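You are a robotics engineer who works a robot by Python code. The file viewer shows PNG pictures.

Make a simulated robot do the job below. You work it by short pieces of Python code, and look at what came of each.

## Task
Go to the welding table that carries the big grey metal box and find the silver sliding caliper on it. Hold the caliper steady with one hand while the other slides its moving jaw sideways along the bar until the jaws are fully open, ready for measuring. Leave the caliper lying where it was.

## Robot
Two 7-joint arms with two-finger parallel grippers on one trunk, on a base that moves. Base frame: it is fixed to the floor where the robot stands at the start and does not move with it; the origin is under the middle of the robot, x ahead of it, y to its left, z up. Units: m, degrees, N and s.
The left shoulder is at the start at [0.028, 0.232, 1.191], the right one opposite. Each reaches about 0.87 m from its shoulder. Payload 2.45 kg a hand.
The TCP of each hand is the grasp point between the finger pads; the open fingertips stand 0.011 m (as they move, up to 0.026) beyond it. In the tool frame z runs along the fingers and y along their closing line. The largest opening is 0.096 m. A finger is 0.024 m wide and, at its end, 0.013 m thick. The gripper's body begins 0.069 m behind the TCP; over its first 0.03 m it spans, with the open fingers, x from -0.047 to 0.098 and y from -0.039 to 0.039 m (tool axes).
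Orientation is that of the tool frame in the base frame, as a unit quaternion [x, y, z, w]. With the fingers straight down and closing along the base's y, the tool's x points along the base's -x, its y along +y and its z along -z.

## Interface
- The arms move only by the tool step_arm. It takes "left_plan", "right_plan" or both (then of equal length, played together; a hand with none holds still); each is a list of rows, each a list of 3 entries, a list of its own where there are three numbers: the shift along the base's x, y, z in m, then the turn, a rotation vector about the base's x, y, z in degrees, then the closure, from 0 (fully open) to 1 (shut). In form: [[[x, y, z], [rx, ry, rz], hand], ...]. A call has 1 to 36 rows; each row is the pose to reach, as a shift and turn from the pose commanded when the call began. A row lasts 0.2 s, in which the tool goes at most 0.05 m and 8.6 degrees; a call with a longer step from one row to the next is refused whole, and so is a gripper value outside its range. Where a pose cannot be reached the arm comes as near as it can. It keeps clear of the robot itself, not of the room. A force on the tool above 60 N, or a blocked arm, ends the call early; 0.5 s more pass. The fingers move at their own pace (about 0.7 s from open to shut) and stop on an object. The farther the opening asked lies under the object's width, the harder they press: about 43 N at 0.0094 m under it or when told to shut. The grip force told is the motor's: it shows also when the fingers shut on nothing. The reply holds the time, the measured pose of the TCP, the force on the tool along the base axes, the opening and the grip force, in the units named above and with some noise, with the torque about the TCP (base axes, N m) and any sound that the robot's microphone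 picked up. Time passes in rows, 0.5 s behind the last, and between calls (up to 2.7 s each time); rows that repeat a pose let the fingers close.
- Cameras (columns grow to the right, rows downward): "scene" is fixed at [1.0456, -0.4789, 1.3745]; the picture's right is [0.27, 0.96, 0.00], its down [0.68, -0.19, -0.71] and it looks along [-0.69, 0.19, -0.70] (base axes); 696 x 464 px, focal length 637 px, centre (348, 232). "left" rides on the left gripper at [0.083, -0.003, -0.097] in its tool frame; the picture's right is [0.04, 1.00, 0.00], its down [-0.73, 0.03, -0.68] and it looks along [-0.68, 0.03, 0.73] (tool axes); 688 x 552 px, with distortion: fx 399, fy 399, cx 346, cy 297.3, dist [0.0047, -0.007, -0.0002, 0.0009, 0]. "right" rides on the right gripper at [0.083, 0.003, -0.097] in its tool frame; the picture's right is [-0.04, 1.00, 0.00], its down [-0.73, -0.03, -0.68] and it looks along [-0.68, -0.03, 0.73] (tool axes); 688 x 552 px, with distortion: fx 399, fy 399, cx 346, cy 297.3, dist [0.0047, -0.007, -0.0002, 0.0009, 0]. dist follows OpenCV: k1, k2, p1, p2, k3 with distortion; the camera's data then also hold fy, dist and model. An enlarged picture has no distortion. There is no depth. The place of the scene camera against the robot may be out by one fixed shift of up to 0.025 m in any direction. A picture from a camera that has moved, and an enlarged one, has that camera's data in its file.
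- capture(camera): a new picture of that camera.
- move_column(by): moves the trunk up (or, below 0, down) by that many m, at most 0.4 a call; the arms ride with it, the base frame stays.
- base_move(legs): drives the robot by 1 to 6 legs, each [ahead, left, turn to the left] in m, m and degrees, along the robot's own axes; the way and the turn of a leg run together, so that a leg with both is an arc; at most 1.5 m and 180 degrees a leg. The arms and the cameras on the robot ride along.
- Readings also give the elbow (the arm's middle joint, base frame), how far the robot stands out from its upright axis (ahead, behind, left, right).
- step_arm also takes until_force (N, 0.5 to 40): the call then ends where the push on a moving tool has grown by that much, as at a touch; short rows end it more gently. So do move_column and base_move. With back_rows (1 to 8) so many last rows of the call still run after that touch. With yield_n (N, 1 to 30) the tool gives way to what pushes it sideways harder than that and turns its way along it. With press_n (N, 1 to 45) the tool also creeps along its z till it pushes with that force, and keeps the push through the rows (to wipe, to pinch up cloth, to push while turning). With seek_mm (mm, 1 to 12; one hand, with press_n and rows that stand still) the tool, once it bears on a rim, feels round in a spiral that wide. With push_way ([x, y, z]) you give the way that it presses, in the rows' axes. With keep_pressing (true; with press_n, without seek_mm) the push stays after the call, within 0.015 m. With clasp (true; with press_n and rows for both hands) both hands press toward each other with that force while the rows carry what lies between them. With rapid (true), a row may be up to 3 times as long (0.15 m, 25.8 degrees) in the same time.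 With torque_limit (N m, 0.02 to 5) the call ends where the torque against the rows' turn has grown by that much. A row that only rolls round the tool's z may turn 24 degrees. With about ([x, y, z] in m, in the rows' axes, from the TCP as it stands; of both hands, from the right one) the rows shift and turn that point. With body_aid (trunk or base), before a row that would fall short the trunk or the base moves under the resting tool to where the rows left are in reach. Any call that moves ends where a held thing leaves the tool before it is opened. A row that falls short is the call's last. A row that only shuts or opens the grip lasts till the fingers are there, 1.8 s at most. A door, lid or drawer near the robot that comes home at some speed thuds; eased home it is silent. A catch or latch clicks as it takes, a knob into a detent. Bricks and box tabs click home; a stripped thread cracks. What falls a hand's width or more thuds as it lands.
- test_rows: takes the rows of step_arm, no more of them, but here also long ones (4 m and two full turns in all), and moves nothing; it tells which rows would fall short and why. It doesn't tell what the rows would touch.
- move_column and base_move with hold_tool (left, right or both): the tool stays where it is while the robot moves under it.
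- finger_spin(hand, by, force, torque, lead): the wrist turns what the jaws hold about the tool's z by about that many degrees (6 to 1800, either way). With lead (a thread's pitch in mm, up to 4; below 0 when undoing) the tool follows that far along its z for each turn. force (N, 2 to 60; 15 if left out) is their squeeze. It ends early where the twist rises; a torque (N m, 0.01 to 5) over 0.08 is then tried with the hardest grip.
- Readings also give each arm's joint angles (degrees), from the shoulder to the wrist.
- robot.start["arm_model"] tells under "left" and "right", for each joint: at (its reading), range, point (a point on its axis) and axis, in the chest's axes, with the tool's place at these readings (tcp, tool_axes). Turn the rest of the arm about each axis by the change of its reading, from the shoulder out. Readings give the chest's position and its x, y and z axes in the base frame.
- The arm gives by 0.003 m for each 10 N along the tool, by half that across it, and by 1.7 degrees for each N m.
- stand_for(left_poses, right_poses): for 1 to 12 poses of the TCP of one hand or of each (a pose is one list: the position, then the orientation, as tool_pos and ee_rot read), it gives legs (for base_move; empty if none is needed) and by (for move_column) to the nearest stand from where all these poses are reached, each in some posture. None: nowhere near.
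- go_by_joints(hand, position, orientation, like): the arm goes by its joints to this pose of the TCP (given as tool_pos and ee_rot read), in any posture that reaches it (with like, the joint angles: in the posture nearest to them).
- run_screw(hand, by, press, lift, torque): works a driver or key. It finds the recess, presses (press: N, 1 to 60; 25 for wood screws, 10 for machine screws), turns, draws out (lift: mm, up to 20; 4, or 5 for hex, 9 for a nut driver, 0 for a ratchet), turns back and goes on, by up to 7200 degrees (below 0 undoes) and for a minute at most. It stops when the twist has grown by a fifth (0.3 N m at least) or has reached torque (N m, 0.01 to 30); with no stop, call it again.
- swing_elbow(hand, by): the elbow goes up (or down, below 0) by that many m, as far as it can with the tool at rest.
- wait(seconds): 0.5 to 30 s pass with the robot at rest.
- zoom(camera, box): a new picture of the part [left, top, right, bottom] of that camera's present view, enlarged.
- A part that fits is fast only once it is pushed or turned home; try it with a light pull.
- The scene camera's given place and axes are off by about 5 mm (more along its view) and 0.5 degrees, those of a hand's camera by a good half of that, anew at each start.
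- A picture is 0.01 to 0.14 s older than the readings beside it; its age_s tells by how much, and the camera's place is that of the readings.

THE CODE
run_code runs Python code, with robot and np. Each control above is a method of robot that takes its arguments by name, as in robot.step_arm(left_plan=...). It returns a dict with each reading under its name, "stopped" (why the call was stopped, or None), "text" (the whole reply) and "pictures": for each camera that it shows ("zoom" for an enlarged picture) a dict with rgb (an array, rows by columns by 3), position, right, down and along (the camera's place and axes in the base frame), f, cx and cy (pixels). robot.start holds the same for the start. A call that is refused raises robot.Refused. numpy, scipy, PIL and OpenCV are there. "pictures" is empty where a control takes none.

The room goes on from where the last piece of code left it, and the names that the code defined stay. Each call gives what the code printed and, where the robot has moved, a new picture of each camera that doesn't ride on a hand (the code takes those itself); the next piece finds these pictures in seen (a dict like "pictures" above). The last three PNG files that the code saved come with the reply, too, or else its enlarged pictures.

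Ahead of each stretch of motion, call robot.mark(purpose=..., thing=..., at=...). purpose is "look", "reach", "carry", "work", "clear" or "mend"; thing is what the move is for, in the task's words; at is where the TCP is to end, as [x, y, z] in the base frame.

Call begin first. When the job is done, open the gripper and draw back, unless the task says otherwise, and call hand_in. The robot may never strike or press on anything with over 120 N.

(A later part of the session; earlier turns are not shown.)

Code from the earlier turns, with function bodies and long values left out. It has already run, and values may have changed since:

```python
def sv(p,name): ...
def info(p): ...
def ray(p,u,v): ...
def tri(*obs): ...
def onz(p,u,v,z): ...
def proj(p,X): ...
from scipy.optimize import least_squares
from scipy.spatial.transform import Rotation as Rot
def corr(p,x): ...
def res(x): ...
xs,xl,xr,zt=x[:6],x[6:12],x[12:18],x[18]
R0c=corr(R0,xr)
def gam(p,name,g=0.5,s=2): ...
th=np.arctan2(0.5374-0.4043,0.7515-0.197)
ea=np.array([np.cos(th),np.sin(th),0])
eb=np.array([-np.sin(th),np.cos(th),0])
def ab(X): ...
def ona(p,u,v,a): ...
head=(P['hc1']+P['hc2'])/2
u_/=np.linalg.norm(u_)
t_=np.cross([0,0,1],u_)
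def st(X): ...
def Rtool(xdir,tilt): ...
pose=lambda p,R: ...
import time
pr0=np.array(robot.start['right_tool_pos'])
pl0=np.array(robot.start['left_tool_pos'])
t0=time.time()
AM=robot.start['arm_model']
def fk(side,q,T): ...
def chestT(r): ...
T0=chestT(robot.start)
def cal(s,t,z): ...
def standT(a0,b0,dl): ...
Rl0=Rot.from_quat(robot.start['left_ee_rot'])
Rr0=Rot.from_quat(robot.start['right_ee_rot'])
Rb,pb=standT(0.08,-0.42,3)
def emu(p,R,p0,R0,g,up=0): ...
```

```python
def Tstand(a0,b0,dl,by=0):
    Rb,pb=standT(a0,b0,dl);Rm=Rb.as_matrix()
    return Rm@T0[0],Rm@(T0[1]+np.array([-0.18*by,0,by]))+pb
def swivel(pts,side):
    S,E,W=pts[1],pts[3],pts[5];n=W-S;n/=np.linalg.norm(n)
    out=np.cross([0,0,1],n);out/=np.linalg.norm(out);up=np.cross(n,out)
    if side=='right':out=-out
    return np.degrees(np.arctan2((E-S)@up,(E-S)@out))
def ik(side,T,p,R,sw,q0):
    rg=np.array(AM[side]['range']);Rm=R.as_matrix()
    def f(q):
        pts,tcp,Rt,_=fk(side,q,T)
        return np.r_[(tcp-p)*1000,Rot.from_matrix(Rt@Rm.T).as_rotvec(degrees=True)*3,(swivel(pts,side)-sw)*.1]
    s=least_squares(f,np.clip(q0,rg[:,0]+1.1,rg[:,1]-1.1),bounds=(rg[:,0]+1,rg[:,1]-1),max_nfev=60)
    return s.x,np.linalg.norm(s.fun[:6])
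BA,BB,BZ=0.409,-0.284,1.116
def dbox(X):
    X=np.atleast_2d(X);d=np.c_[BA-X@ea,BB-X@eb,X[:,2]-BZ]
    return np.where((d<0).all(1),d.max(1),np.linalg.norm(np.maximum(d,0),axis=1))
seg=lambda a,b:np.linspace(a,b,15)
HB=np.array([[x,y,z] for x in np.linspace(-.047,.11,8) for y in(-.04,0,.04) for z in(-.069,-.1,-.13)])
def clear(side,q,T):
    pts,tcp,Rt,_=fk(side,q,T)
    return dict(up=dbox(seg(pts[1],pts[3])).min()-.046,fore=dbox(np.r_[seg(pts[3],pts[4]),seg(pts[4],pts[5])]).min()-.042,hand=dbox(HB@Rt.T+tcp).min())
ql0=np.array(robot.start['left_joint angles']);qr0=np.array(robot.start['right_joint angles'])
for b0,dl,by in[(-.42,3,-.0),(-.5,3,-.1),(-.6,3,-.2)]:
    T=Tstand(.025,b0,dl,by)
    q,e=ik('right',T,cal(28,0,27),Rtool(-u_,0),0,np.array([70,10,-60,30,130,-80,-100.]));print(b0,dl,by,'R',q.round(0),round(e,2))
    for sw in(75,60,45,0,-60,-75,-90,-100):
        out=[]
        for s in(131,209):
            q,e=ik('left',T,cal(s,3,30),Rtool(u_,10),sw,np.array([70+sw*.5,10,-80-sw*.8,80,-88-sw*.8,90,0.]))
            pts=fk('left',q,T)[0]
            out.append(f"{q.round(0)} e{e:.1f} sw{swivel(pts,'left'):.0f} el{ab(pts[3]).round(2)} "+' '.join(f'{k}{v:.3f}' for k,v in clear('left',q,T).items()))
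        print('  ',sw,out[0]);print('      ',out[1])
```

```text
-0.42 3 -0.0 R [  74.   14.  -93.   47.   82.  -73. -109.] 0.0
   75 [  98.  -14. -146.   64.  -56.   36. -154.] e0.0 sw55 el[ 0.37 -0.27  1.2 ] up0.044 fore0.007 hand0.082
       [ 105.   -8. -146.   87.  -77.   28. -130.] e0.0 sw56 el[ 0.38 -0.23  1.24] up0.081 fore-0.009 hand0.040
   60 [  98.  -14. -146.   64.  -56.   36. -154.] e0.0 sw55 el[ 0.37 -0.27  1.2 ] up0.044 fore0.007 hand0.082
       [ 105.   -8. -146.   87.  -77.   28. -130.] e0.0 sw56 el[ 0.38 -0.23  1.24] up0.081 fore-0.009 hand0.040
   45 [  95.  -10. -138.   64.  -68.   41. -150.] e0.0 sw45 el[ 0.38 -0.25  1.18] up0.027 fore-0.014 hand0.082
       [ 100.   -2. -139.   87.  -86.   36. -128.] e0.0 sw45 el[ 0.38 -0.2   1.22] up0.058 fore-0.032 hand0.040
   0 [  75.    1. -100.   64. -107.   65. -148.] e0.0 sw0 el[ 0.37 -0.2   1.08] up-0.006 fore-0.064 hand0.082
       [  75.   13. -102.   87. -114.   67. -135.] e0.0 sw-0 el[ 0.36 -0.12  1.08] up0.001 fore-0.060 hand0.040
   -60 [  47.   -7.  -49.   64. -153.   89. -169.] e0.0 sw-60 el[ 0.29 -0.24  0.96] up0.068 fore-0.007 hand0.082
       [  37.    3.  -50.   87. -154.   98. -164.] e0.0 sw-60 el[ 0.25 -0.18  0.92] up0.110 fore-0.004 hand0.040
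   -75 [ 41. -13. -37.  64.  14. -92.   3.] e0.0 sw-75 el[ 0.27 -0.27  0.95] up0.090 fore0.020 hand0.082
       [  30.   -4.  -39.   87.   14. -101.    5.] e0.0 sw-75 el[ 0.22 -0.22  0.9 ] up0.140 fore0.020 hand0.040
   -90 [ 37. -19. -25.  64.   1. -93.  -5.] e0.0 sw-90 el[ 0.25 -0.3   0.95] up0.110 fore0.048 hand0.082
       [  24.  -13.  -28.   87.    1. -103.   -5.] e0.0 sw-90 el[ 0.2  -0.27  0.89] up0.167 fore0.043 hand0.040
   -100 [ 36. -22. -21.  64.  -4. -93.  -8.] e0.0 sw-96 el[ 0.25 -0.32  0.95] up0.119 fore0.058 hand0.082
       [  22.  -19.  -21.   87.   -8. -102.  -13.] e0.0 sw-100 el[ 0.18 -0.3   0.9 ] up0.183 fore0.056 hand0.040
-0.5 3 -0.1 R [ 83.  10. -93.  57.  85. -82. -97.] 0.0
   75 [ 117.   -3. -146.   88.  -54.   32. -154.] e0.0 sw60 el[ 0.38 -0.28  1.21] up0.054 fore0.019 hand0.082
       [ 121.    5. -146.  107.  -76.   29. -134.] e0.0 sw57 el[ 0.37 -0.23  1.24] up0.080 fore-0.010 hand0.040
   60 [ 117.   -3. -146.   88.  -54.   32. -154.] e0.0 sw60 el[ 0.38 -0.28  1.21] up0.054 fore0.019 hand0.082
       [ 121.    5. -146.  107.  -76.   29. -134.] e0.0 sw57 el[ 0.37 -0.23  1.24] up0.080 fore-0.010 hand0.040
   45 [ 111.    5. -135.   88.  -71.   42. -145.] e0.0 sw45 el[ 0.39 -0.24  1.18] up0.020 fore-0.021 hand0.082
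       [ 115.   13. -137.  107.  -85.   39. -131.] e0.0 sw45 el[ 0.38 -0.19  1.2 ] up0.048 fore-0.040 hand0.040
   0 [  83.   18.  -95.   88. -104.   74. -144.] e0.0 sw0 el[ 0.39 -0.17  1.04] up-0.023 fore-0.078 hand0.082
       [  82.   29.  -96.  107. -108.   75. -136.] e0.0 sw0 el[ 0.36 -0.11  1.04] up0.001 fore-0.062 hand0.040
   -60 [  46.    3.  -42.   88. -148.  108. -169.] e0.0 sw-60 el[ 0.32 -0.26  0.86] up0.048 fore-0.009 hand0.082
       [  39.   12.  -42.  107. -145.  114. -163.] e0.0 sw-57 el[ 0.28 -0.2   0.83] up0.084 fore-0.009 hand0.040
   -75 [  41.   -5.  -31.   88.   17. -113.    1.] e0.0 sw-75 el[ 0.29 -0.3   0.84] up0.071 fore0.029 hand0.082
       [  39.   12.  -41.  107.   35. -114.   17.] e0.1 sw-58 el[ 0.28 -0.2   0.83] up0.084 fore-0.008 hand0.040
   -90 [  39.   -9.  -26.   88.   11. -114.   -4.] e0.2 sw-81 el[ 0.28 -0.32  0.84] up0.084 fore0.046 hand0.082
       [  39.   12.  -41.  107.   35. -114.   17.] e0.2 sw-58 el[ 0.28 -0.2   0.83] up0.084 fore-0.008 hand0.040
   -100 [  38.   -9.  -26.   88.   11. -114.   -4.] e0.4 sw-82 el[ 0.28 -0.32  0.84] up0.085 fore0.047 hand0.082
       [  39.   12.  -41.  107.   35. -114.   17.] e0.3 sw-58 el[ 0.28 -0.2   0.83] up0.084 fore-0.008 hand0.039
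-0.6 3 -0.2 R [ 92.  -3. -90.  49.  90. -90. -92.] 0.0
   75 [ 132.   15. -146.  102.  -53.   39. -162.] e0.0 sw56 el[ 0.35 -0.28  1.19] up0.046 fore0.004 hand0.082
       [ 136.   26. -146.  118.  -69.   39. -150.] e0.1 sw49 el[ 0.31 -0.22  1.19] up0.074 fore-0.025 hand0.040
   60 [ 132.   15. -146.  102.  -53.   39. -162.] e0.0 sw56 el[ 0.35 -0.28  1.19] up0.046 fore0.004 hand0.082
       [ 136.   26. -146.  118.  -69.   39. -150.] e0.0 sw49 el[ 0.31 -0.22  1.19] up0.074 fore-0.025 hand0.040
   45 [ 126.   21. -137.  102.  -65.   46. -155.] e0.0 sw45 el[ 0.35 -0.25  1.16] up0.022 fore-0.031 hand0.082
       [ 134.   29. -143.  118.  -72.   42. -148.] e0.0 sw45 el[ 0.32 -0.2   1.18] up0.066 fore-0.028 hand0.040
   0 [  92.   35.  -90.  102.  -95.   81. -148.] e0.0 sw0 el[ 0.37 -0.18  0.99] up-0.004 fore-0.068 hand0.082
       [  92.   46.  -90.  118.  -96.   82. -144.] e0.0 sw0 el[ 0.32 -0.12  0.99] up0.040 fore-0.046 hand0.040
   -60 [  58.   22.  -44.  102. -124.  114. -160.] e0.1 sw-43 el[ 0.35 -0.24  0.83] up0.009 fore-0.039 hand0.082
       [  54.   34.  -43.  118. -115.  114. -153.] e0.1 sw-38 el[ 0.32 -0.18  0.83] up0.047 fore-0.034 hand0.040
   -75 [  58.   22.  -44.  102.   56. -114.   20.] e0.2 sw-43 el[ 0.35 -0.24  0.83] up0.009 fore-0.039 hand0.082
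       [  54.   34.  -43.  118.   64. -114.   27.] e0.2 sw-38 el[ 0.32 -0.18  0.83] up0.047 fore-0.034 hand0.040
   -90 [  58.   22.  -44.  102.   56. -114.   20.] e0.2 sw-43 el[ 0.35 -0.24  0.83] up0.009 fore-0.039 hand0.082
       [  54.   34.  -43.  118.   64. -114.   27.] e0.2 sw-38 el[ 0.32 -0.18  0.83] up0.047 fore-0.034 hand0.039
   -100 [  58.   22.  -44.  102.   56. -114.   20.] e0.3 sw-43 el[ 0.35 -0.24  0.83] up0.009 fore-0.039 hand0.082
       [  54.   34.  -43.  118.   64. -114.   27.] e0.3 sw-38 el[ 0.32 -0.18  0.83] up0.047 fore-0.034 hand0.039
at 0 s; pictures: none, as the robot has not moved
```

```python
def segdist(P_,A,B):
    d=B-A;t=np.clip((P_-A)@d/(d@d),0,1);return np.linalg.norm(P_-(A+np.outer(t,d)),axis=1)
def armpts(side,q,T):
    pts,tcp,Rt,_=fk(side,q,T)
    return np.r_[seg(pts[3],pts[5]),seg(pts[5],tcp),[tcp+Rt@np.array([.07,0,-.1])]]
def simpath(q0,q1,T,qr,verbose=False):
    tc=[];cl=[];dr=[];A=armpts('right',qr,T)
    for f in np.linspace(0,1,21):
        q=q0+(q1-q0)*f;pts,tcp,Rt,_=fk('left',q,T);tc.append(tcp);c=clear('left',q,T);cl.append(list(c.values()))
        B=armpts('left',q,T);dr.append(np.linalg.norm(A[:,None]-B[None],axis=2).min())
        if verbose:print(round(f,2),ab(tcp),ab(pts[3]),np.array(cl[-1]),round(dr[-1],3))
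    tc=np.array(tc)
    return f"dev {segdist(tc,tc[0],tc[-1]).max():.3f} sink {min(tc[0,2],tc[-1,2])-tc[:,2].min():.3f} clear {np.min(cl,0)} right {min(dr):.3f}"
for b0 in(-.46,-.5,-.54):
  Tw=Tstand(.03,b0,3,-.03)
  q,e=ik('right',Tw,cal(28,0,27),Rtool(-u_,0),0,np.array([70,10,-90,50,85,-80,-100.]));pts=fk('right',q,Tw)[0];print(b0,'R',q.round(0),round(e,2),np.linalg.norm(pts[5]-pts[1]))
  for sw in(-60,-75,-88):
    for s in(131,209):
        q,e=ik('left',Tw,cal(s,3,30),Rtool(u_,8),sw,np.array([35,-10,-30,80,5,-95,0.]));print('   ',sw,s,q.round(0),round(e,2),{k:round(v,3) for k,v in clear('left',q,Tw).items()})
  for up in(0.1,0.15):
    T=Tstand(.03,b0,3,up)
    q1,e=ik('left',T,cal(150,3,30+60+1000*(up+.03)),Rtool(u_,8),-85,np.array([35,-10,-30,80,5,-95,0.]))
    print('  up',up,q1.round(0),round(e,2),simpath(ql0,q1,T,qr0))
```

```text
-0.46 R [  77.   12.  -94.   52.   83.  -76. -103.] 0.0 0.6207797109000086
    -60 131 [ 45.  -2. -46.  74.  28. -98.  11.] 0.0 {'up': np.float64(0.06), 'fore': np.float64(-0.008), 'hand': np.float64(0.085)}
    -60 209 [  36.    7.  -46.   95.   29. -106.   14.] 0.0 {'up': np.float64(0.103), 'fore': np.float64(-0.003), 'hand': np.float64(0.042)}
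    -75 131 [  40.   -9.  -35.   74.   15. -102.    2.] 0.0 {'up': np.float64(0.082), 'fore': np.float64(0.025), 'hand': np.float64(0.085)}
    -75 209 [  29.   -1.  -35.   95.   15. -110.    3.] 0.0 {'up': np.float64(0.131), 'fore': np.float64(0.024), 'hand': np.float64(0.042)}
    -88 131 [  36.  -15.  -25.   74.    3. -103.   -6.] 0.0 {'up': np.float64(0.105), 'fore': np.float64(0.055), 'hand': np.float64(0.085)}
    -88 209 [  25.   -9.  -26.   95.    3. -111.   -7.] 0.0 {'up': np.float64(0.154), 'fore': np.float64(0.047), 'hand': np.float64(0.042)}
  up 0.1 [  41.  -14.  -25.   78.    6. -111.   -5.] 0.0 dev 0.368 sink 0.000 clear [0.0312 0.0257 0.0741] right 0.214
  up 0.15 [  42.  -15.  -24.   76.    7. -110.   -6.] 0.0 dev 0.374 sink 0.000 clear [0.0643 0.0513 0.0764] right 0.213
-0.5 R [  77.    6.  -95.   45.   84.  -76. -103.] 0.0 0.632611664228144
    -60 131 [  43.    2.  -43.   79.   29. -100.    8.] 0.0 {'up': np.float64(0.068), 'fore': np.float64(0.002), 'hand': np.float64(0.085)}
    -60 209 [  34.   11.  -42.   99.   29. -106.   11.] 0.0 {'up': np.float64(0.115), 'fore': np.float64(0.006), 'hand': np.float64(0.042)}
    -75 131 [  38.   -5.  -32.   79.   16. -104.   -1.] 0.0 {'up': np.float64(0.091), 'fore': np.float64(0.036), 'hand': np.float64(0.085)}
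    -75 209 [  27.    2.  -31.   99.   16. -111.   -1.] 0.0 {'up': np.float64(0.141), 'fore': np.float64(0.033), 'hand': np.float64(0.042)}
    -88 131 [  34.  -12.  -22.   79.    4. -105.  -10.] 0.0 {'up': np.float64(0.116), 'fore': np.float64(0.067), 'hand': np.float64(0.085)}
    -88 209 [  23.   -7.  -22.   99.    4. -113.  -11.] 0.0 {'up': np.float64(0.162), 'fore': np.float64(0.056), 'hand': np.float64(0.042)}
  up 0.1 [  39.  -11.  -22.   83.    7. -113.   -9.] 0.0 dev 0.369 sink 0.000 clear [0.0315 0.0343 0.0741] right 0.222
  up 0.15 [  41.  -11.  -21.   80.    7. -112.   -9.] 0.0 dev 0.374 sink 0.000 clear [0.0645 0.0623 0.0764] right 0.221
-0.54 R [  77.   -2.  -95.   36.   85.  -75. -104.] 0.0 0.6467046848874046
    -60 131 [  41.    6.  -40.   83.   29. -101.    5.] 0.0 {'up': np.float64(0.077), 'fore': np.float64(0.014), 'hand': np.float64(0.085)}
    -60 209 [  32.   14.  -37.  101.   30. -107.    7.] 0.0 {'up': np.float64(0.128), 'fore': np.float64(0.016), 'hand': np.float64(0.042)}
    -75 131 [  36.   -2.  -28.   83.   16. -105.   -5.] 0.0 {'up': np.float64(0.101), 'fore': np.float64(0.049), 'hand': np.float64(0.085)}
    -75 209 [  26.    5.  -26.  101.   17. -112.   -5.] 0.0 {'up': np.float64(0.151), 'fore': np.float64(0.043), 'hand': np.float64(0.042)}
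    -88 131 [  33.   -9.  -19.   83.    4. -107.  -14.] 0.0 {'up': np.float64(0.129), 'fore': np.float64(0.08), 'hand': np.float64(0.085)}
    -88 209 [  22.   -4.  -17.  101.    5. -114.  -16.] 0.0 {'up': np.float64(0.172), 'fore': np.float64(0.065), 'hand': np.float64(0.042)}
  up 0.1 [  40.   -4.  -23.   86.   14. -114.   -8.] 0.1 dev 0.361 sink 0.000 clear [0.0356 0.0396 0.0741] right 0.232
  up 0.15 [  40.   -8.  -18.   84.    8. -114.  -13.] 0.0 dev 0.377 sink 0.000 clear [0.0719 0.0742 0.0764] right 0.229
at 0 s; pictures: none, as the robot has not moved
```

```python
for n,(u,v),zs in [('sd handle',(355,378),[zt+.012]),('sd tip',(394,451),[zt]),('tt foot',(292,402),[zt]),('tt edge',(190,399),[.79,.81]),('tt edge2',(355,462),[.79,.81]),('helmet',(60,412),[.8,.9]),('helmet2',(0,520),[.9,1.0]),('helmet3',(125,485),[.9,1.0])]:
    print(n,[ab(onz(R0c,u,v,z)) for z in zs],st(onz(R0c,u,v,zs[0])).round(0))
def ease(n):
    # trapezoid speed profile, 0..1
    v=np.minimum(np.minimum(np.arange(1,n+1),np.arange(n,0,-1)),min(3,max(1,n//3))).astype(float)
    return np.cumsum(v)/v.sum()
def rows(d,rv,g0,g1,n=None,vmax=.045,wmax=8.2):
    d=np.array(d,float);rv=np.array(rv,float)
    if n is None:
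        n=1
        while True:
            m=np.diff(np.r_[0,ease(n)]).max()
            if m*np.linalg.norm(d)<=vmax and m*np.linalg.norm(rv)<=wmax:break
            n+=1
    return [[(d*f).tolist(),(rv*f).tolist(),float(g0+(g1-g0)*f)] for f in ease(n)]
Rb,pb=standT(0.04,-0.48,3)
Rrel=Rb.inv()*Rtool(-u_,0)
tgt=np.array([0.39,-0.41,0.95])
rp=rows(tgt-pr0,(Rrel*Rr0.inv()).as_rotvec(degrees=True),0,0.6)
print(len(rp),rp[-1],robot.test_rows(right_plan=rp)['text'])
```

```text
sd handle [array([ 0.6407, -0.6314,  0.7672])] [-23.  93.  12.]
sd tip [array([ 0.8896, -0.6181,  0.7552])] [-224.  -55.    0.]
tt foot [array([ 0.6915, -0.7487,  0.7552])] [-130.  163.    0.]
tt edge [array([ 0.5991, -0.8683,  0.79  ]), array([ 0.5742, -0.8477,  0.81  ])] [-119.  314.   35.]
tt edge2 [array([ 0.8445, -0.6826,  0.79  ]), array([ 0.805, -0.673,  0.81 ])] [-222.   24.   35.]
helmet [array([ 0.5684, -1.0604,  0.8   ]), array([ 0.4494, -0.8952,  0.9   ])] [-198.  491.   45.]
helmet2 [array([ 0.6744, -1.1958,  0.9   ]), array([ 0.4559, -0.8977,  1.    ])] [-361.  546.  145.]
helmet3 [array([ 0.6139, -0.9343,  0.9   ]), array([ 0.4221, -0.7518,  1.    ])] [-167.  361.  145.]
20 [[0.012900000000000023, 0.05840000000000001, -0.07499999999999996], [1.814082468253222, -0.7531199764746959, 142.778707329172], 0.6] every row is in reach
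at 0 s; pictures: scene
```

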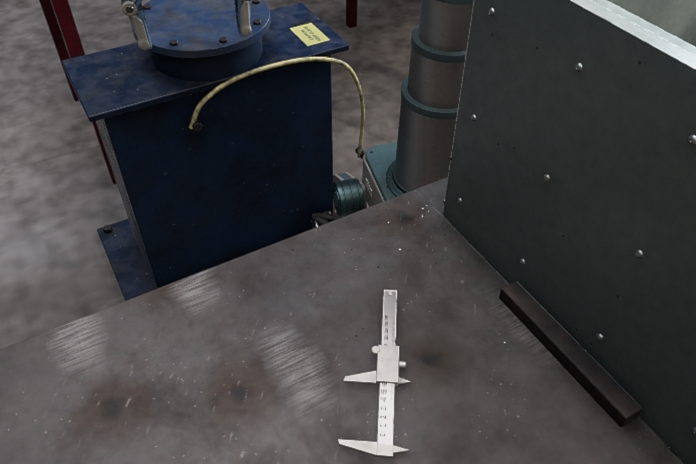

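```python
tgt=np.array([0.39,-0.40,0.98])
rp=rows(tgt-pr0,(Rrel*Rr0.inv()).as_rotvec(degrees=True),0,0.6)
robot.mark(purpose='reach',thing='caliper',at=tgt.tolist())
r=robot.step_arm(right_plan=rp);print(r['text']);last=r
R1=robot.capture(camera='right')['pictures']['right'];gam(R1,'R1.png',.65);print(info(R1))
```

```text
clock: 5.3
left_tool_pos: [0.3824, -0.0682, 1.0444]
left_ee_rot: [0.001, 1.0, 0.0, 0.0]
left_ft_force: [0.3, 0.2, 0.0]
left_ft_torque: [-0.03, 0.0, -0.01]
left_opening: 0.096
left_gripper_force: 0.0
left_joint angles: [92.6, 4.5, -79.8, 102.0, -88.3, 100.6, -82.4]
left_elbow: [0.3725, 0.2299, 1.2013]
right_tool_pos: [0.3863, -0.4017, 0.9789]
right_ee_rot: [0.95, -0.311, -0.009, 0.003]
right_ft_force: [0.1, 0.6, -0.4]
right_ft_torque: [-0.01, -0.02, -0.01]
right_opening: 0.0381
right_gripper_force: 0.1
right_joint angles: [42.2, 81.0, -37.0, 118.9, 86.2, -96.0, -109.3]
right_elbow: [0.0918, -0.5694, 1.1516]
right joints allow a turn about the tool's z of: [280.0, -60.0]
trunk travel left (down, up): [-0.358, 0.208]
robot x, y, heading: [0.0008, -0.0001, 0.1]
stands out: [0.48, 0.306, 0.314, 0.626]
chest position: [0.0287, 0.0142, 1.1927]
chest axes: [[0.9986, -0.0007, -0.0537], [0.0, 0.9999, -0.0126], [0.0537, 0.0126, 0.9985]]
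{'position': array([ 0.4528, -0.4523,  1.0751]), 'right': array([-0.6238, -0.7815,  0.0113]), 'down': array([-0.5623,  0.4588,  0.688 ]), 'along': array([-0.5429,  0.4228, -0.7257]), 'f': 399.0, 'cx': 346.0, 'cy': 297.3, 'fy': 399.0, 'dist': array([ 0.0047, -0.007 , -0.0002,  0.0009,  0.    ]), 'model': 'radial', 'age_s': 0.081, 'rgb': (552, 688, 3)}
at 5 s; pictures: scene, R1.png
```

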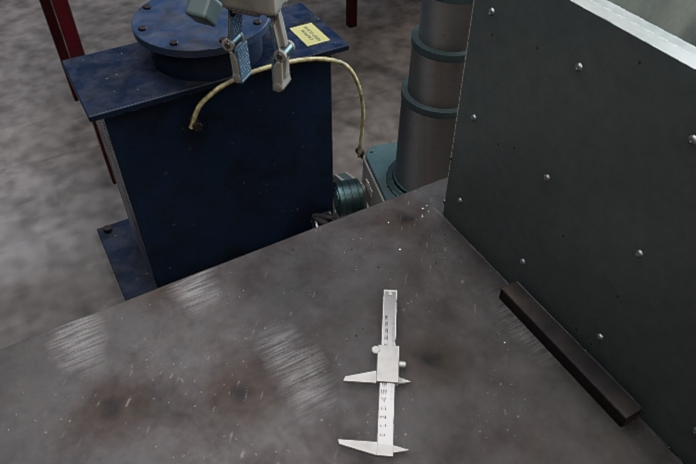

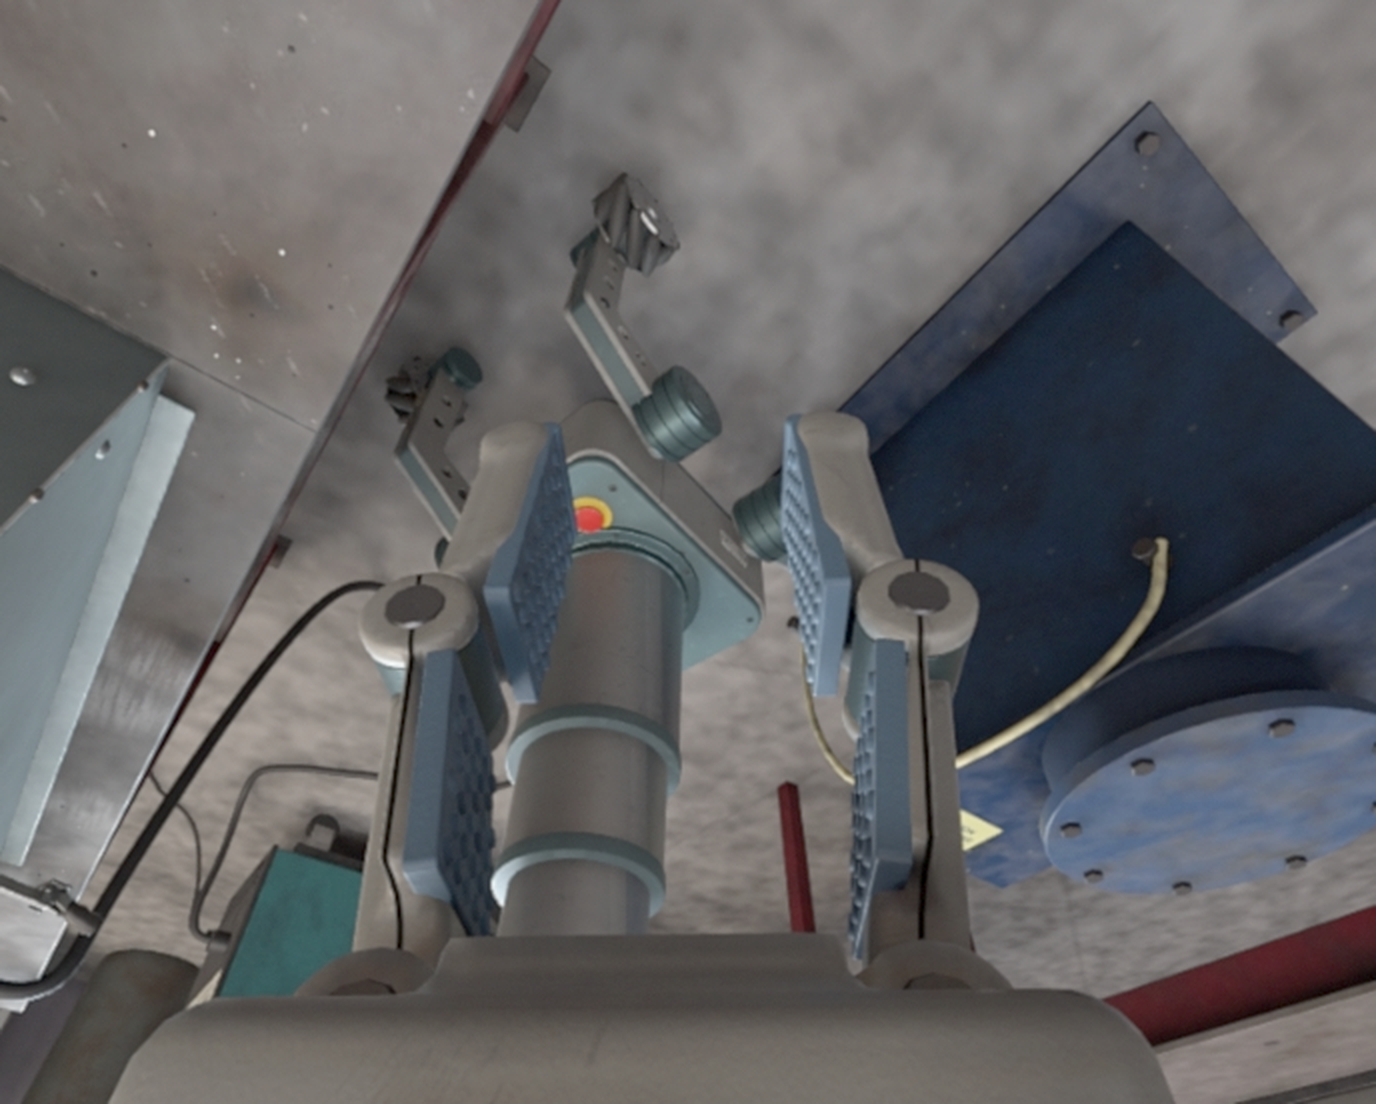

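```python
# camera mount corrections, kept in tool axes
Rr_s=Rot.from_quat(robot.start['right_ee_rot']);Rl_s=Rot.from_quat(robot.start['left_ee_rot'])
MC={'right':np.r_[Rr_s.inv().apply(xr[:3]),Rr_s.inv().apply(xr[3:])],'left':np.r_[Rl_s.inv().apply(xl[:3]),Rl_s.inv().apply(xl[3:])]}
def hc(p,side,r):
    Rn=Rot.from_quat(r[side+'_ee_rot']);return corr(p,np.r_[Rn.apply(MC[side][:3]),Rn.apply(MC[side][3:])])
ZRc=robot.zoom(camera='right',box=[170,70,410,262])['pictures']['zoom'];gam(ZRc,'ZRc.png',.65)
ZSh=robot.zoom(camera='scene',box=[165,0,315,100])['pictures']['zoom'];gam(ZSh,'ZSh.png',.7)
R1c=hc(R1,'right',last)
print('plate',ab(onz(R1c,1150/2,101/2,0)),ab(onz(R1c,838/2,410/2,0)),'bolt',ab(onz(R1c,1147/2,143/2,.03)),'body',ab(onz(R1c,1130/2,222/2,.016)),'pad',ab(onz(R1c,550/2,70/2,.005)))
for n,(u,v),zs in[('wheel front',(626,174),[.05,.08]),('wheel rear',(680,243),[.08,.1]),('hub',(655,222),[.065,.076]),('knee in',(565,311),[.15,.2,.25]),('knee out',(585,298),[.15,.2,.25]),('kneeL',(395,455),[.15,.2,.25]),('wheelL',(386,395),[.076,.1])]:
    print(n,[onz(R1c,u/2,v/2,z) for z in zs])
print('boxcorner',ab(onz(R1c,167/2,357/2,zt)),'spatter a',onz(R1c,282/2,252/2,zt),'f',onz(R1c,151/2,132/2,zt))
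```

```text
plate [-0.2381 -0.702   0.    ] [-0.241  -0.1857  0.    ] bolt [-0.2593 -0.6718  0.03  ] body [-0.3338 -0.6106  0.016 ] pad [ 0.3344 -0.2986  0.005 ]
wheel front [array([ 0.2677, -0.2173,  0.05  ]), array([ 0.2731, -0.2242,  0.08  ])]
wheel rear [array([ 0.1747, -0.2239,  0.08  ]), array([ 0.1803, -0.2285,  0.1   ])]
hub [array([ 0.2086, -0.2125,  0.065 ]), array([ 0.2113, -0.2151,  0.076 ])]
knee in [array([ 0.2191, -0.0831,  0.15  ]), array([ 0.2317, -0.1031,  0.2   ]), array([ 0.2444, -0.1231,  0.25  ])]
knee out [array([ 0.2156, -0.1127,  0.15  ]), array([ 0.2284, -0.1311,  0.2   ]), array([ 0.2412, -0.1495,  0.25  ])]
kneeL [array([0.22  , 0.2416, 0.15  ]), array([0.2326, 0.2041, 0.2   ]), array([0.2451, 0.1666, 0.25  ])]
wheelL [array([0.2706, 0.2256, 0.076 ]), array([0.2749, 0.2093, 0.1   ])]
boxcorner [ 0.4099 -0.2811  0.7552] spatter a [ 0.4581 -0.2556  0.7552] f [ 0.5108 -0.257   0.7552]
at 5 s; pictures: ZRc.png, ZSh.png
```

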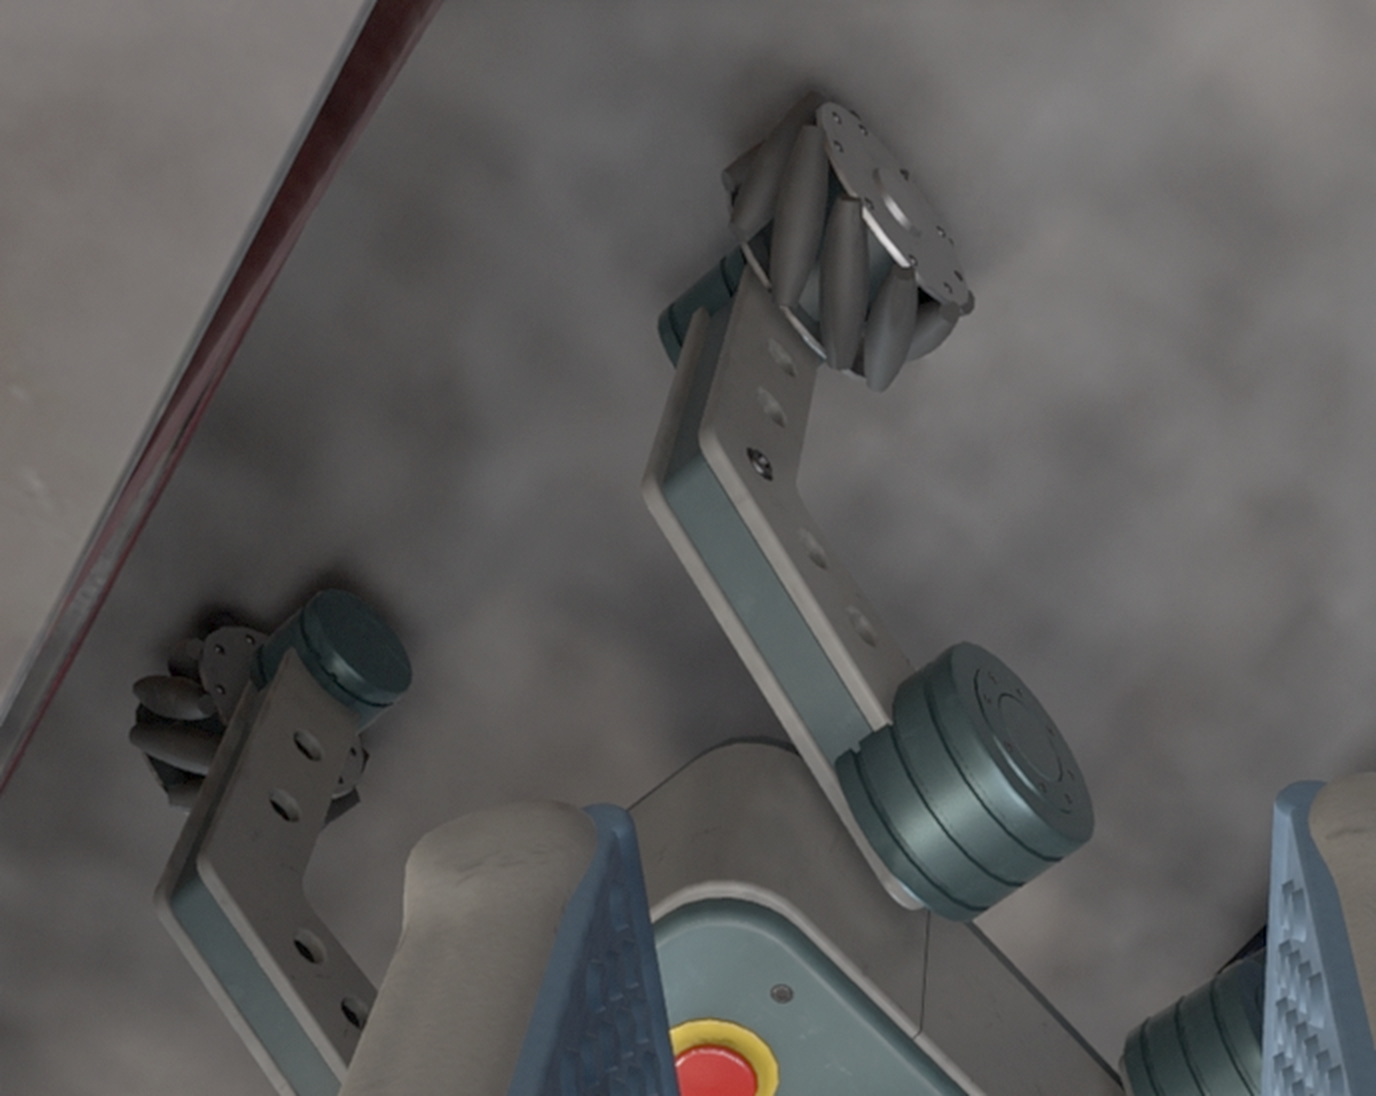

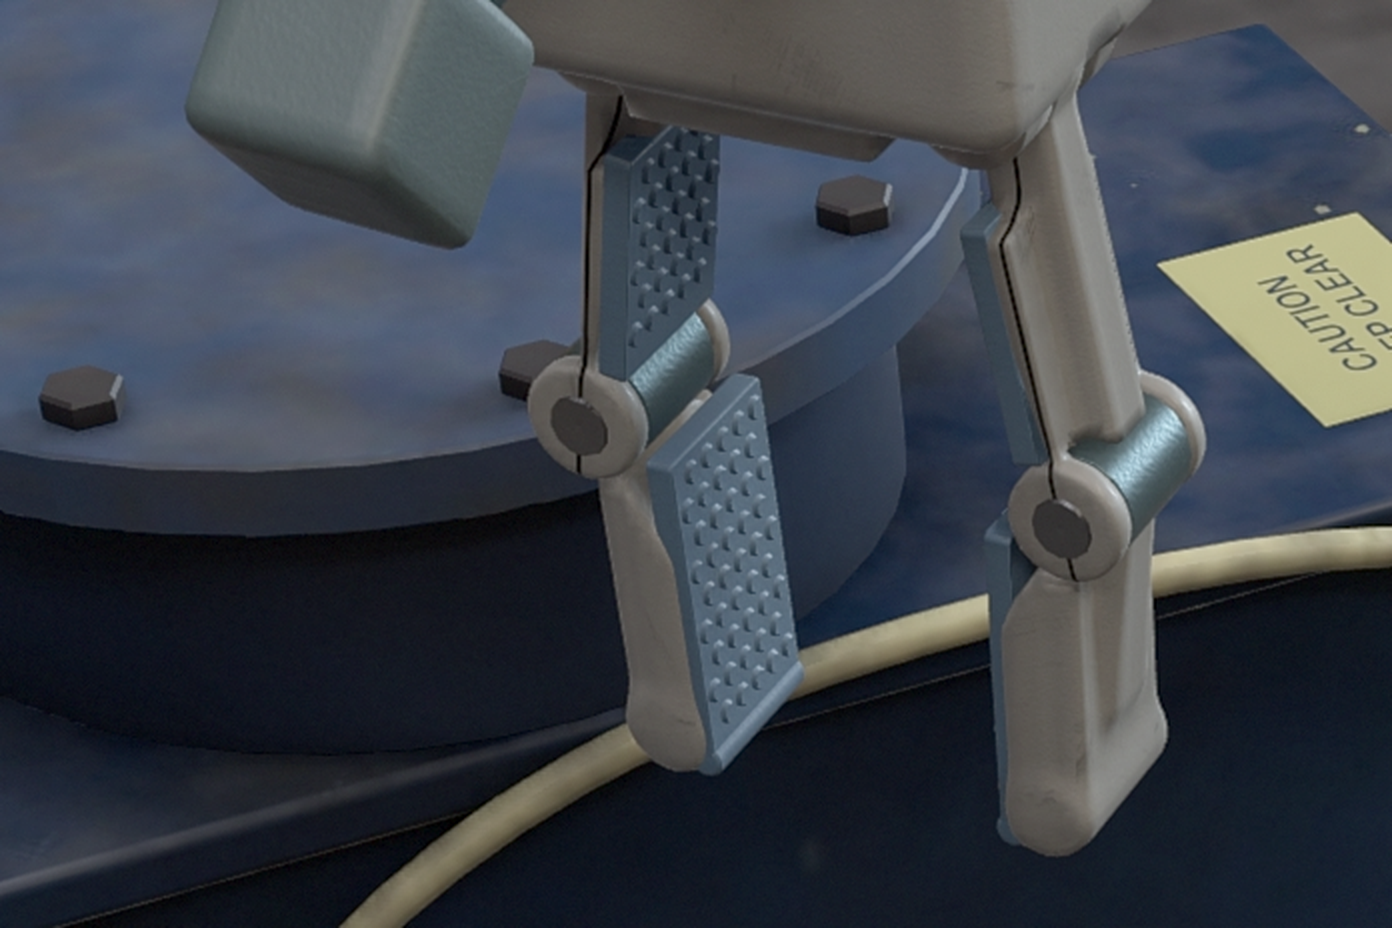

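```python
for b0,by in[(-.50,0),(-.53,0),(-.56,0),(-.58,-.04)]:
  Tw=Tstand(.055,b0,6,by)
  q,e=ik('right',Tw,cal(28,0,27),Rtool(-u_,0),0,np.array([70,10,-90,50,85,-80,-100.]));pts=fk('right',q,Tw)[0];print(b0,by,'R',q.round(0),round(e,2),round(np.linalg.norm(pts[5]-pts[1]),3))
  for sw in(-55,-70,-85):
    for s,z in((150,90),(131,30),(209,30),(209,70)):
        q,e=ik('left',Tw,cal(s,3,z),Rtool(u_,12),sw,np.array([35,-10,-30,80,5,-95,0.]));print('   ',sw,s,z,q.round(0),round(e,2),np.array(list(clear('left',q,Tw).values())).round(3))
print(swivel(fk('right',qr0,T0)[0],'right'),swivel(fk('right',last['right_joint angles'],T0)[0],'right'))
```

```text
-0.5 0 R [ 74.  13. -95.  55.  80. -73. -96.] 0.0 0.613
    -55 150 90 [  43.    7.  -49.   92.   34. -102.   14.] 0.0 [ 0.067 -0.015  0.07 ]
    -55 131 30 [ 42.   5. -51.  81.  31. -92.  11.] 0.0 [ 0.072 -0.007  0.08 ]
    -55 209 30 [ 33.  14. -49. 100.  30. -97.  14.] 0.0 [0.122 0.002 0.038]
    -55 209 70 [  35.   13.  -48.  104.   33. -103.   16.] 0.0 [ 0.109 -0.003  0.038]
    -70 150 90 [  36.   -1.  -37.   92.   21. -107.    4.] 0.0 [0.091 0.018 0.07 ]
    -70 131 30 [ 35.  -2. -39.  81.  19. -96.   2.] 0.0 [0.097 0.025 0.08 ]
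    -70 209 30 [  25.    6.  -38.  100.   19. -102.    3.] 0.0 [0.151 0.025 0.038]
    -70 209 70 [  28.    5.  -37.  104.   21. -108.    4.] 0.0 [0.137 0.023 0.038]
    -85 150 90 [  30.  -10.  -27.   92.    7. -109.   -7.] 0.0 [0.118 0.055 0.07 ]
    -85 131 30 [ 30. -10. -28.  81.   7. -98.  -8.] 0.0 [0.122 0.058 0.08 ]
    -85 209 30 [  19.   -4.  -27.  100.    7. -105.   -9.] 0.0 [0.176 0.049 0.038]
    -85 209 70 [  22.   -5.  -27.  104.    8. -111.   -8.] 0.0 [0.162 0.048 0.038]
-0.53 0 R [ 75.   8. -96.  50.  81. -73. -96.] 0.0 0.623
    -55 150 90 [  42.   10.  -46.   94.   34. -102.   12.] 0.0 [ 0.075 -0.007  0.07 ]
    -55 131 30 [ 40.   8. -48.  84.  31. -93.   9.] 0.0 [0.081 0.001 0.08 ]
    -55 209 30 [ 31.  16. -45. 102.  31. -98.  11.] 0.0 [0.134 0.009 0.038]
    -55 209 70 [  33.   16.  -44.  106.   33. -103.   12.] 0.0 [0.12  0.004 0.038]
    -70 150 90 [  35.    2.  -35.   94.   22. -108.    1.] 0.0 [0.098 0.027 0.07 ]
    -70 131 30 [ 34.   1. -36.  84.  20. -97.  -1.] 0.0 [0.104 0.034 0.08 ]
    -70 209 30 [  23.    8.  -34.  102.   20. -103.   -0.] 0.0 [0.161 0.032 0.038]
    -70 209 70 [  26.    7.  -33.  106.   22. -109.    1.] 0.0 [0.145 0.03  0.038]
    -85 150 90 [  30.   -8.  -24.   94.    8. -111.  -10.] 0.0 [0.126 0.063 0.07 ]
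    -85 131 30 [  29.   -8.  -25.   84.    7. -100.  -11.] 0.0 [0.132 0.068 0.08 ]
    -85 209 30 [  18.   -2.  -24.  102.    8. -106.  -13.] 0.0 [0.183 0.055 0.038]
    -85 209 70 [  21.   -3.  -23.  106.    9. -112.  -12.] 0.0 [0.168 0.054 0.038]
-0.56 0 R [ 75.   2. -96.  44.  83. -73. -97.] 0.0 0.635
    -55 150 90 [  40.   13.  -43.   96.   35. -103.    9.] 0.0 [0.084 0.002 0.07 ]
    -55 131 30 [ 39.  11. -46.  86.  32. -93.   6.] 0.0 [0.09  0.011 0.08 ]
    -55 209 30 [ 29.  19. -42. 104.  31. -98.   7.] 0.0 [0.146 0.017 0.038]
    -55 209 70 [  31.   19.  -40.  107.   34. -104.    9.] 0.0 [0.132 0.012 0.038]
    -70 150 90 [  34.    4.  -32.   96.   23. -108.   -1.] 0.0 [0.105 0.036 0.07 ]
    -70 131 30 [ 32.   3. -34.  86.  20. -98.  -4.] 0.0 [0.112 0.044 0.08 ]
    -70 209 30 [  22.   10.  -30.  104.   21. -103.   -4.] 0.0 [0.17  0.04  0.038]
    -70 209 70 [  25.    9.  -29.  107.   22. -109.   -2.] 0.0 [0.154 0.036 0.038]
    -85 150 90 [  29.   -5.  -21.   96.    9. -111.  -13.] 0.0 [0.135 0.072 0.07 ]
    -85 131 30 [  28.   -6.  -22.   86.    8. -100.  -14.] 0.0 [0.142 0.077 0.08 ]
    -85 209 30 [  17.   -1.  -20.  104.    9. -106.  -16.] 0.0 [0.192 0.061 0.038]
    -85 209 70 [  20.   -1.  -19.  107.    9. -113.  -15.] 0.0 [0.176 0.061 0.038]
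-0.58 -0.04 R [ 78.   2. -96.  49.  83. -76. -92.] 0.0 0.626
    -55 150 90 [  42.   15.  -40.  102.   38. -109.   10.] 0.0 [ 0.072 -0.001  0.07 ]
    -55 131 30 [  39.   13.  -43.   93.   34. -100.    7.] 0.0 [0.081 0.009 0.08 ]
    -55 209 30 [  29.   21.  -38.  110.   34. -104.    7.] 0.0 [0.137 0.016 0.038]
    -55 209 70 [  33.   21.  -37.  113.   38. -110.   10.] 0.0 [0.12  0.01  0.038]
    -70 150 90 [  36.    7.  -31.  102.   28. -114.    1.] 0.02 [0.087 0.029 0.07 ]
    -70 131 30 [  33.    5.  -31.   93.   22. -105.   -4.] 0.0 [0.104 0.044 0.08 ]
    -70 209 30 [  23.   11.  -27.  110.   23. -110.   -4.] 0.0 [0.157 0.04  0.038]
    -70 209 70 [  29.   14.  -30.  113.   30. -114.    3.] 0.05 [0.131 0.026 0.038]
    -85 150 90 [  36.    7.  -31.  102.   28. -114.    1.] 0.15 [0.087 0.029 0.07 ]
    -85 131 30 [  28.   -5.  -20.   93.    9. -108.  -15.] 0.0 [0.137 0.081 0.08 ]
    -85 209 30 [  18.   -0.  -17.  110.   10. -114.  -17.] 0.0 [0.18  0.064 0.038]
    -85 209 70 [  29.   14.  -30.  113.   30. -114.    3.] 0.17 [0.132 0.026 0.038]
-6.312108784957387 -7.631858405342287
at 5 s; pictures: none, as the robot has not moved
```

```python
from scipy.optimize import minimize
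qlc=np.array(last['left_joint angles']);qrc=np.array(last['right_joint angles'])
def evalpath(q0,q1,T,qr,n=13):
    tc=[];cl=[];dr=[];A=armpts('right',qr,T)
    for f in np.linspace(0,1,n):
        q=q0+(q1-q0)*f;pts,tcp,Rt,_=fk('left',q,T);tc.append(tcp)
        B=np.r_[seg(pts[3],pts[5]),seg(pts[5],tcp),[tcp+Rt@np.array([.07,0,-.1])]]
        cl.append(min(dbox(seg(pts[1],pts[3])).min()-.046,dbox(B).min()-.045))
        dr.append(np.linalg.norm(A[:,None]-B[None],axis=2).min())
    tc=np.array(tc)
    return dict(dev=segdist(tc,tc[0],tc[-1]).max(),sink=min(tc[0,2],tc[-1,2])-tc[:,2].min(),cl=min(cl),dr=min(dr),L=np.linalg.norm(np.diff(tc,axis=0),axis=1).sum(),tcp=tcp,Rt=Rt,sw=swivel(pts,'left'),w=pts[5])
def optflip(q0,T,qr,goal,Rg,x0):
    rg=np.array(AM['left']['range'])
    def cost(x):
        q1=x*50;e=evalpath(q0,q1,T,qr);h=lambda v:max(v,0)**2
        ang=np.linalg.norm((Rg*Rot.from_matrix(e['Rt']).inv()).as_rotvec())
        return e['L']+np.linalg.norm(e['tcp']-goal)+.15*ang+1000*(h(e['dev']-.175)+h(e['sink']-.02)+h(.06-e['cl'])+h(.2-e['dr']))+.01*h(q1[5]+30)+.002*(e['sw']+85)**2
    s=minimize(cost,np.array(x0)/50,method='L-BFGS-B',bounds=(rg+[5,-5])/50,options=dict(maxiter=80))
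    return s.x*50,evalpath(q0,s.x*50,T,qr,41)
for up in(.12,.15):
    T=Tstand(.055,-.54,6,up)
    q1,e=optflip(qlc,T,qrc,cal(150,3,90+1000*up),Rtool(u_,12),[40,-12,-25,70,5,-35,-10])
    print(up,q1.round(1),{k:np.round(v,3) for k,v in e.items() if k!='Rt'},ab(e['tcp']),ab(e['w']),ab(e['Rt'][:,2]))
```

```text
0.12 [-11.6  17.9 -40.7 127.  -34.8 -35.2  -5.8] {'dev': np.float64(0.176), 'sink': np.float64(0.0), 'cl': np.float64(0.033), 'dr': np.float64(0.246), 'L': np.float64(0.657), 'tcp': array([ 0.513, -0.373,  0.989]), 'sw': np.float64(-83.233), 'w': array([ 0.312, -0.361,  1.034])} [ 0.4116 -0.4821  0.9889] [ 0.2188 -0.4236  1.0344] [ 0.9333 -0.2832 -0.2209]
0.15 [-16.3  37.4 -58.3 132.  -83.6 -29.9  82.6] {'dev': np.float64(0.142), 'sink': np.float64(0.0), 'cl': np.float64(0.057), 'dr': np.float64(0.268), 'L': np.float64(0.377), 'tcp': array([ 0.389, -0.426,  1.032]), 'sw': np.float64(-84.479), 'w': array([ 0.191, -0.369,  1.037])} [ 0.2792 -0.5047  1.0324] [ 0.0994 -0.4029  1.0372] [ 0.8699 -0.4926 -0.0238]
at 5 s; pictures: none, as the robot has not moved
```

```python
robot.mark(purpose='reach',thing='caliper',at=(np.array(last['left_tool_pos'])+[0,0,.14]).tolist())
r=robot.move_column(by=0.14);print(r['text']);last=r
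L2=robot.capture(camera='left')['pictures']['left'];gam(L2,'L2.png',.75,1)
R2=robot.capture(camera='right')['pictures']['right'];gam(R2,'R2.png',.75,1)
```

```text
clock: 7.5
left_tool_pos: [0.3824, -0.0688, 1.1847]
left_ee_rot: [0.001, 1.0, 0.0, 0.0]
left_ft_force: [-0.1, 0.1, 0.4]
left_ft_torque: [0.0, -0.02, 0.02]
left_opening: 0.096
left_gripper_force: 0.0
left_joint angles: [92.1, 4.4, -81.6, 100.8, -87.3, 98.7, -83.4]
left_elbow: [0.3651, 0.2291, 1.3496]
right_tool_pos: [0.3878, -0.4017, 1.1168]
right_ee_rot: [0.95, -0.311, -0.009, 0.003]
right_ft_force: [-0.7, -0.5, -0.3]
right_ft_torque: [-0.02, 0.04, 0.03]
right_opening: 0.0381
right_gripper_force: 0.1
right_joint angles: [36.3, 79.0, -32.0, 117.7, 84.8, -97.9, -110.2]
right_elbow: [0.0902, -0.5656, 1.2815]
trunk travel left (down, up): [-0.498, 0.068]
robot x, y, heading: [0.0008, -0.0001, 0.1]
stands out: [0.481, 0.306, 0.316, 0.623]
chest position: [0.0238, 0.0164, 1.3324]
chest axes: [[0.9998, -0.0003, -0.0197], [0.0, 0.9999, -0.0128], [0.0197, 0.0127, 0.9997]]
at 7 s; pictures: scene, L2.png, R2.png
```

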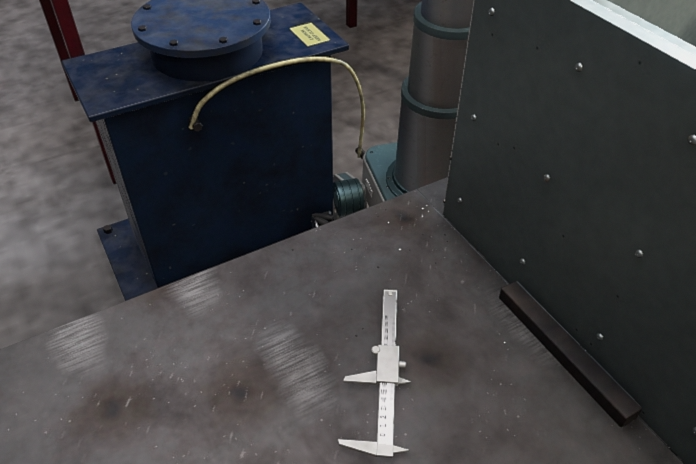

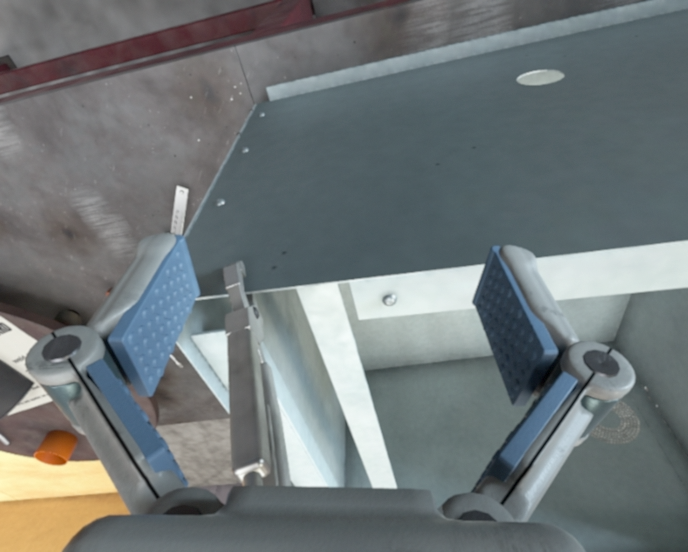

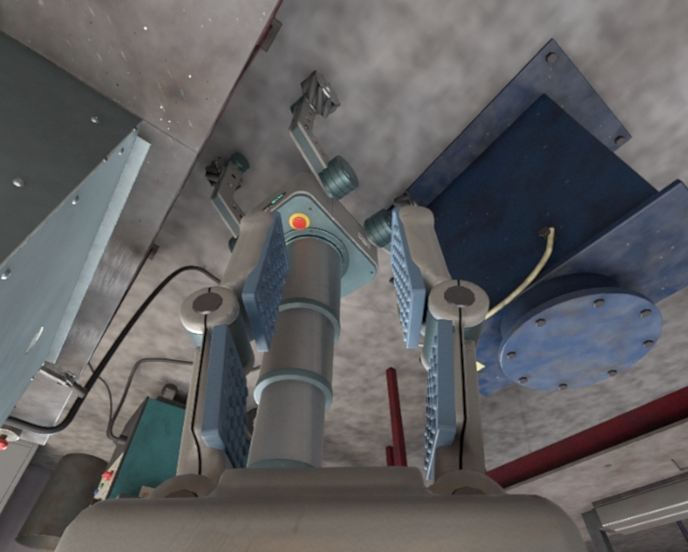

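```python
ZLc=robot.zoom(camera='left',box=[100,250,425,510])['pictures']['zoom'];gam(ZLc,'ZLc.png',.9,2)
L2c=hc(L2,'left',last);ZLcc=hc(ZLc,'left',last)
for n,(u,v) in {'jaw low':(233,263),'rim':(240,294),'rim2':(470,264),'rim3':(687,241),'rim0':(198,299),'mid':(237,330),'top':(252,485),'top2':(280,485)}.items():
    print(n,[ab(ona(L2c,u,v,a)) for a in(.375,.39,.409,.43)])
print(ab(onz(L2c,255,105,zt)))
```

```text
jaw low [array([ 0.375 , -0.216 ,  1.1369]), array([ 0.39  , -0.227 ,  1.1152]), array([ 0.409 , -0.2408,  1.0877]), array([ 0.43  , -0.2562,  1.0573])]
rim [array([ 0.375 , -0.2078,  1.1598]), array([ 0.39  , -0.2175,  1.1416]), array([ 0.409 , -0.2298,  1.1184]), array([ 0.43  , -0.2434,  1.0929])]
rim2 [array([ 0.375 , -0.1149,  1.1625]), array([ 0.39  , -0.1108,  1.1446]), array([ 0.409 , -0.1056,  1.1219]), array([ 0.43  , -0.0998,  1.0969])]
rim3 [array([ 0.375 , -0.0426,  1.1673]), array([ 0.39  , -0.0278,  1.1502]), array([ 0.409 , -0.009 ,  1.1284]), array([0.43  , 0.0119, 1.1044])]
rim0 [array([ 0.375 , -0.2268,  1.159 ]), array([ 0.39  , -0.2393,  1.1406]), array([ 0.409 , -0.2552,  1.1173]), array([ 0.43  , -0.2728,  1.0916])]
mid [array([ 0.375 , -0.2046,  1.1807]), array([ 0.39  , -0.2138,  1.1655]), array([ 0.409 , -0.2256,  1.1463]), array([ 0.43  , -0.2385,  1.1251])]
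top [array([ 0.375 , -0.1878,  1.2389]), array([ 0.39  , -0.1946,  1.2324]), array([ 0.409 , -0.2031,  1.2242]), array([ 0.43  , -0.2126,  1.2151])]
top2 [array([ 0.375 , -0.18  ,  1.2395]), array([ 0.39  , -0.1856,  1.2331]), array([ 0.409 , -0.1927,  1.2249]), array([ 0.43  , -0.2005,  1.216 ])]
[ 0.4101 -0.2869  0.7552]
at 7 s; pictures: ZLc.png
```

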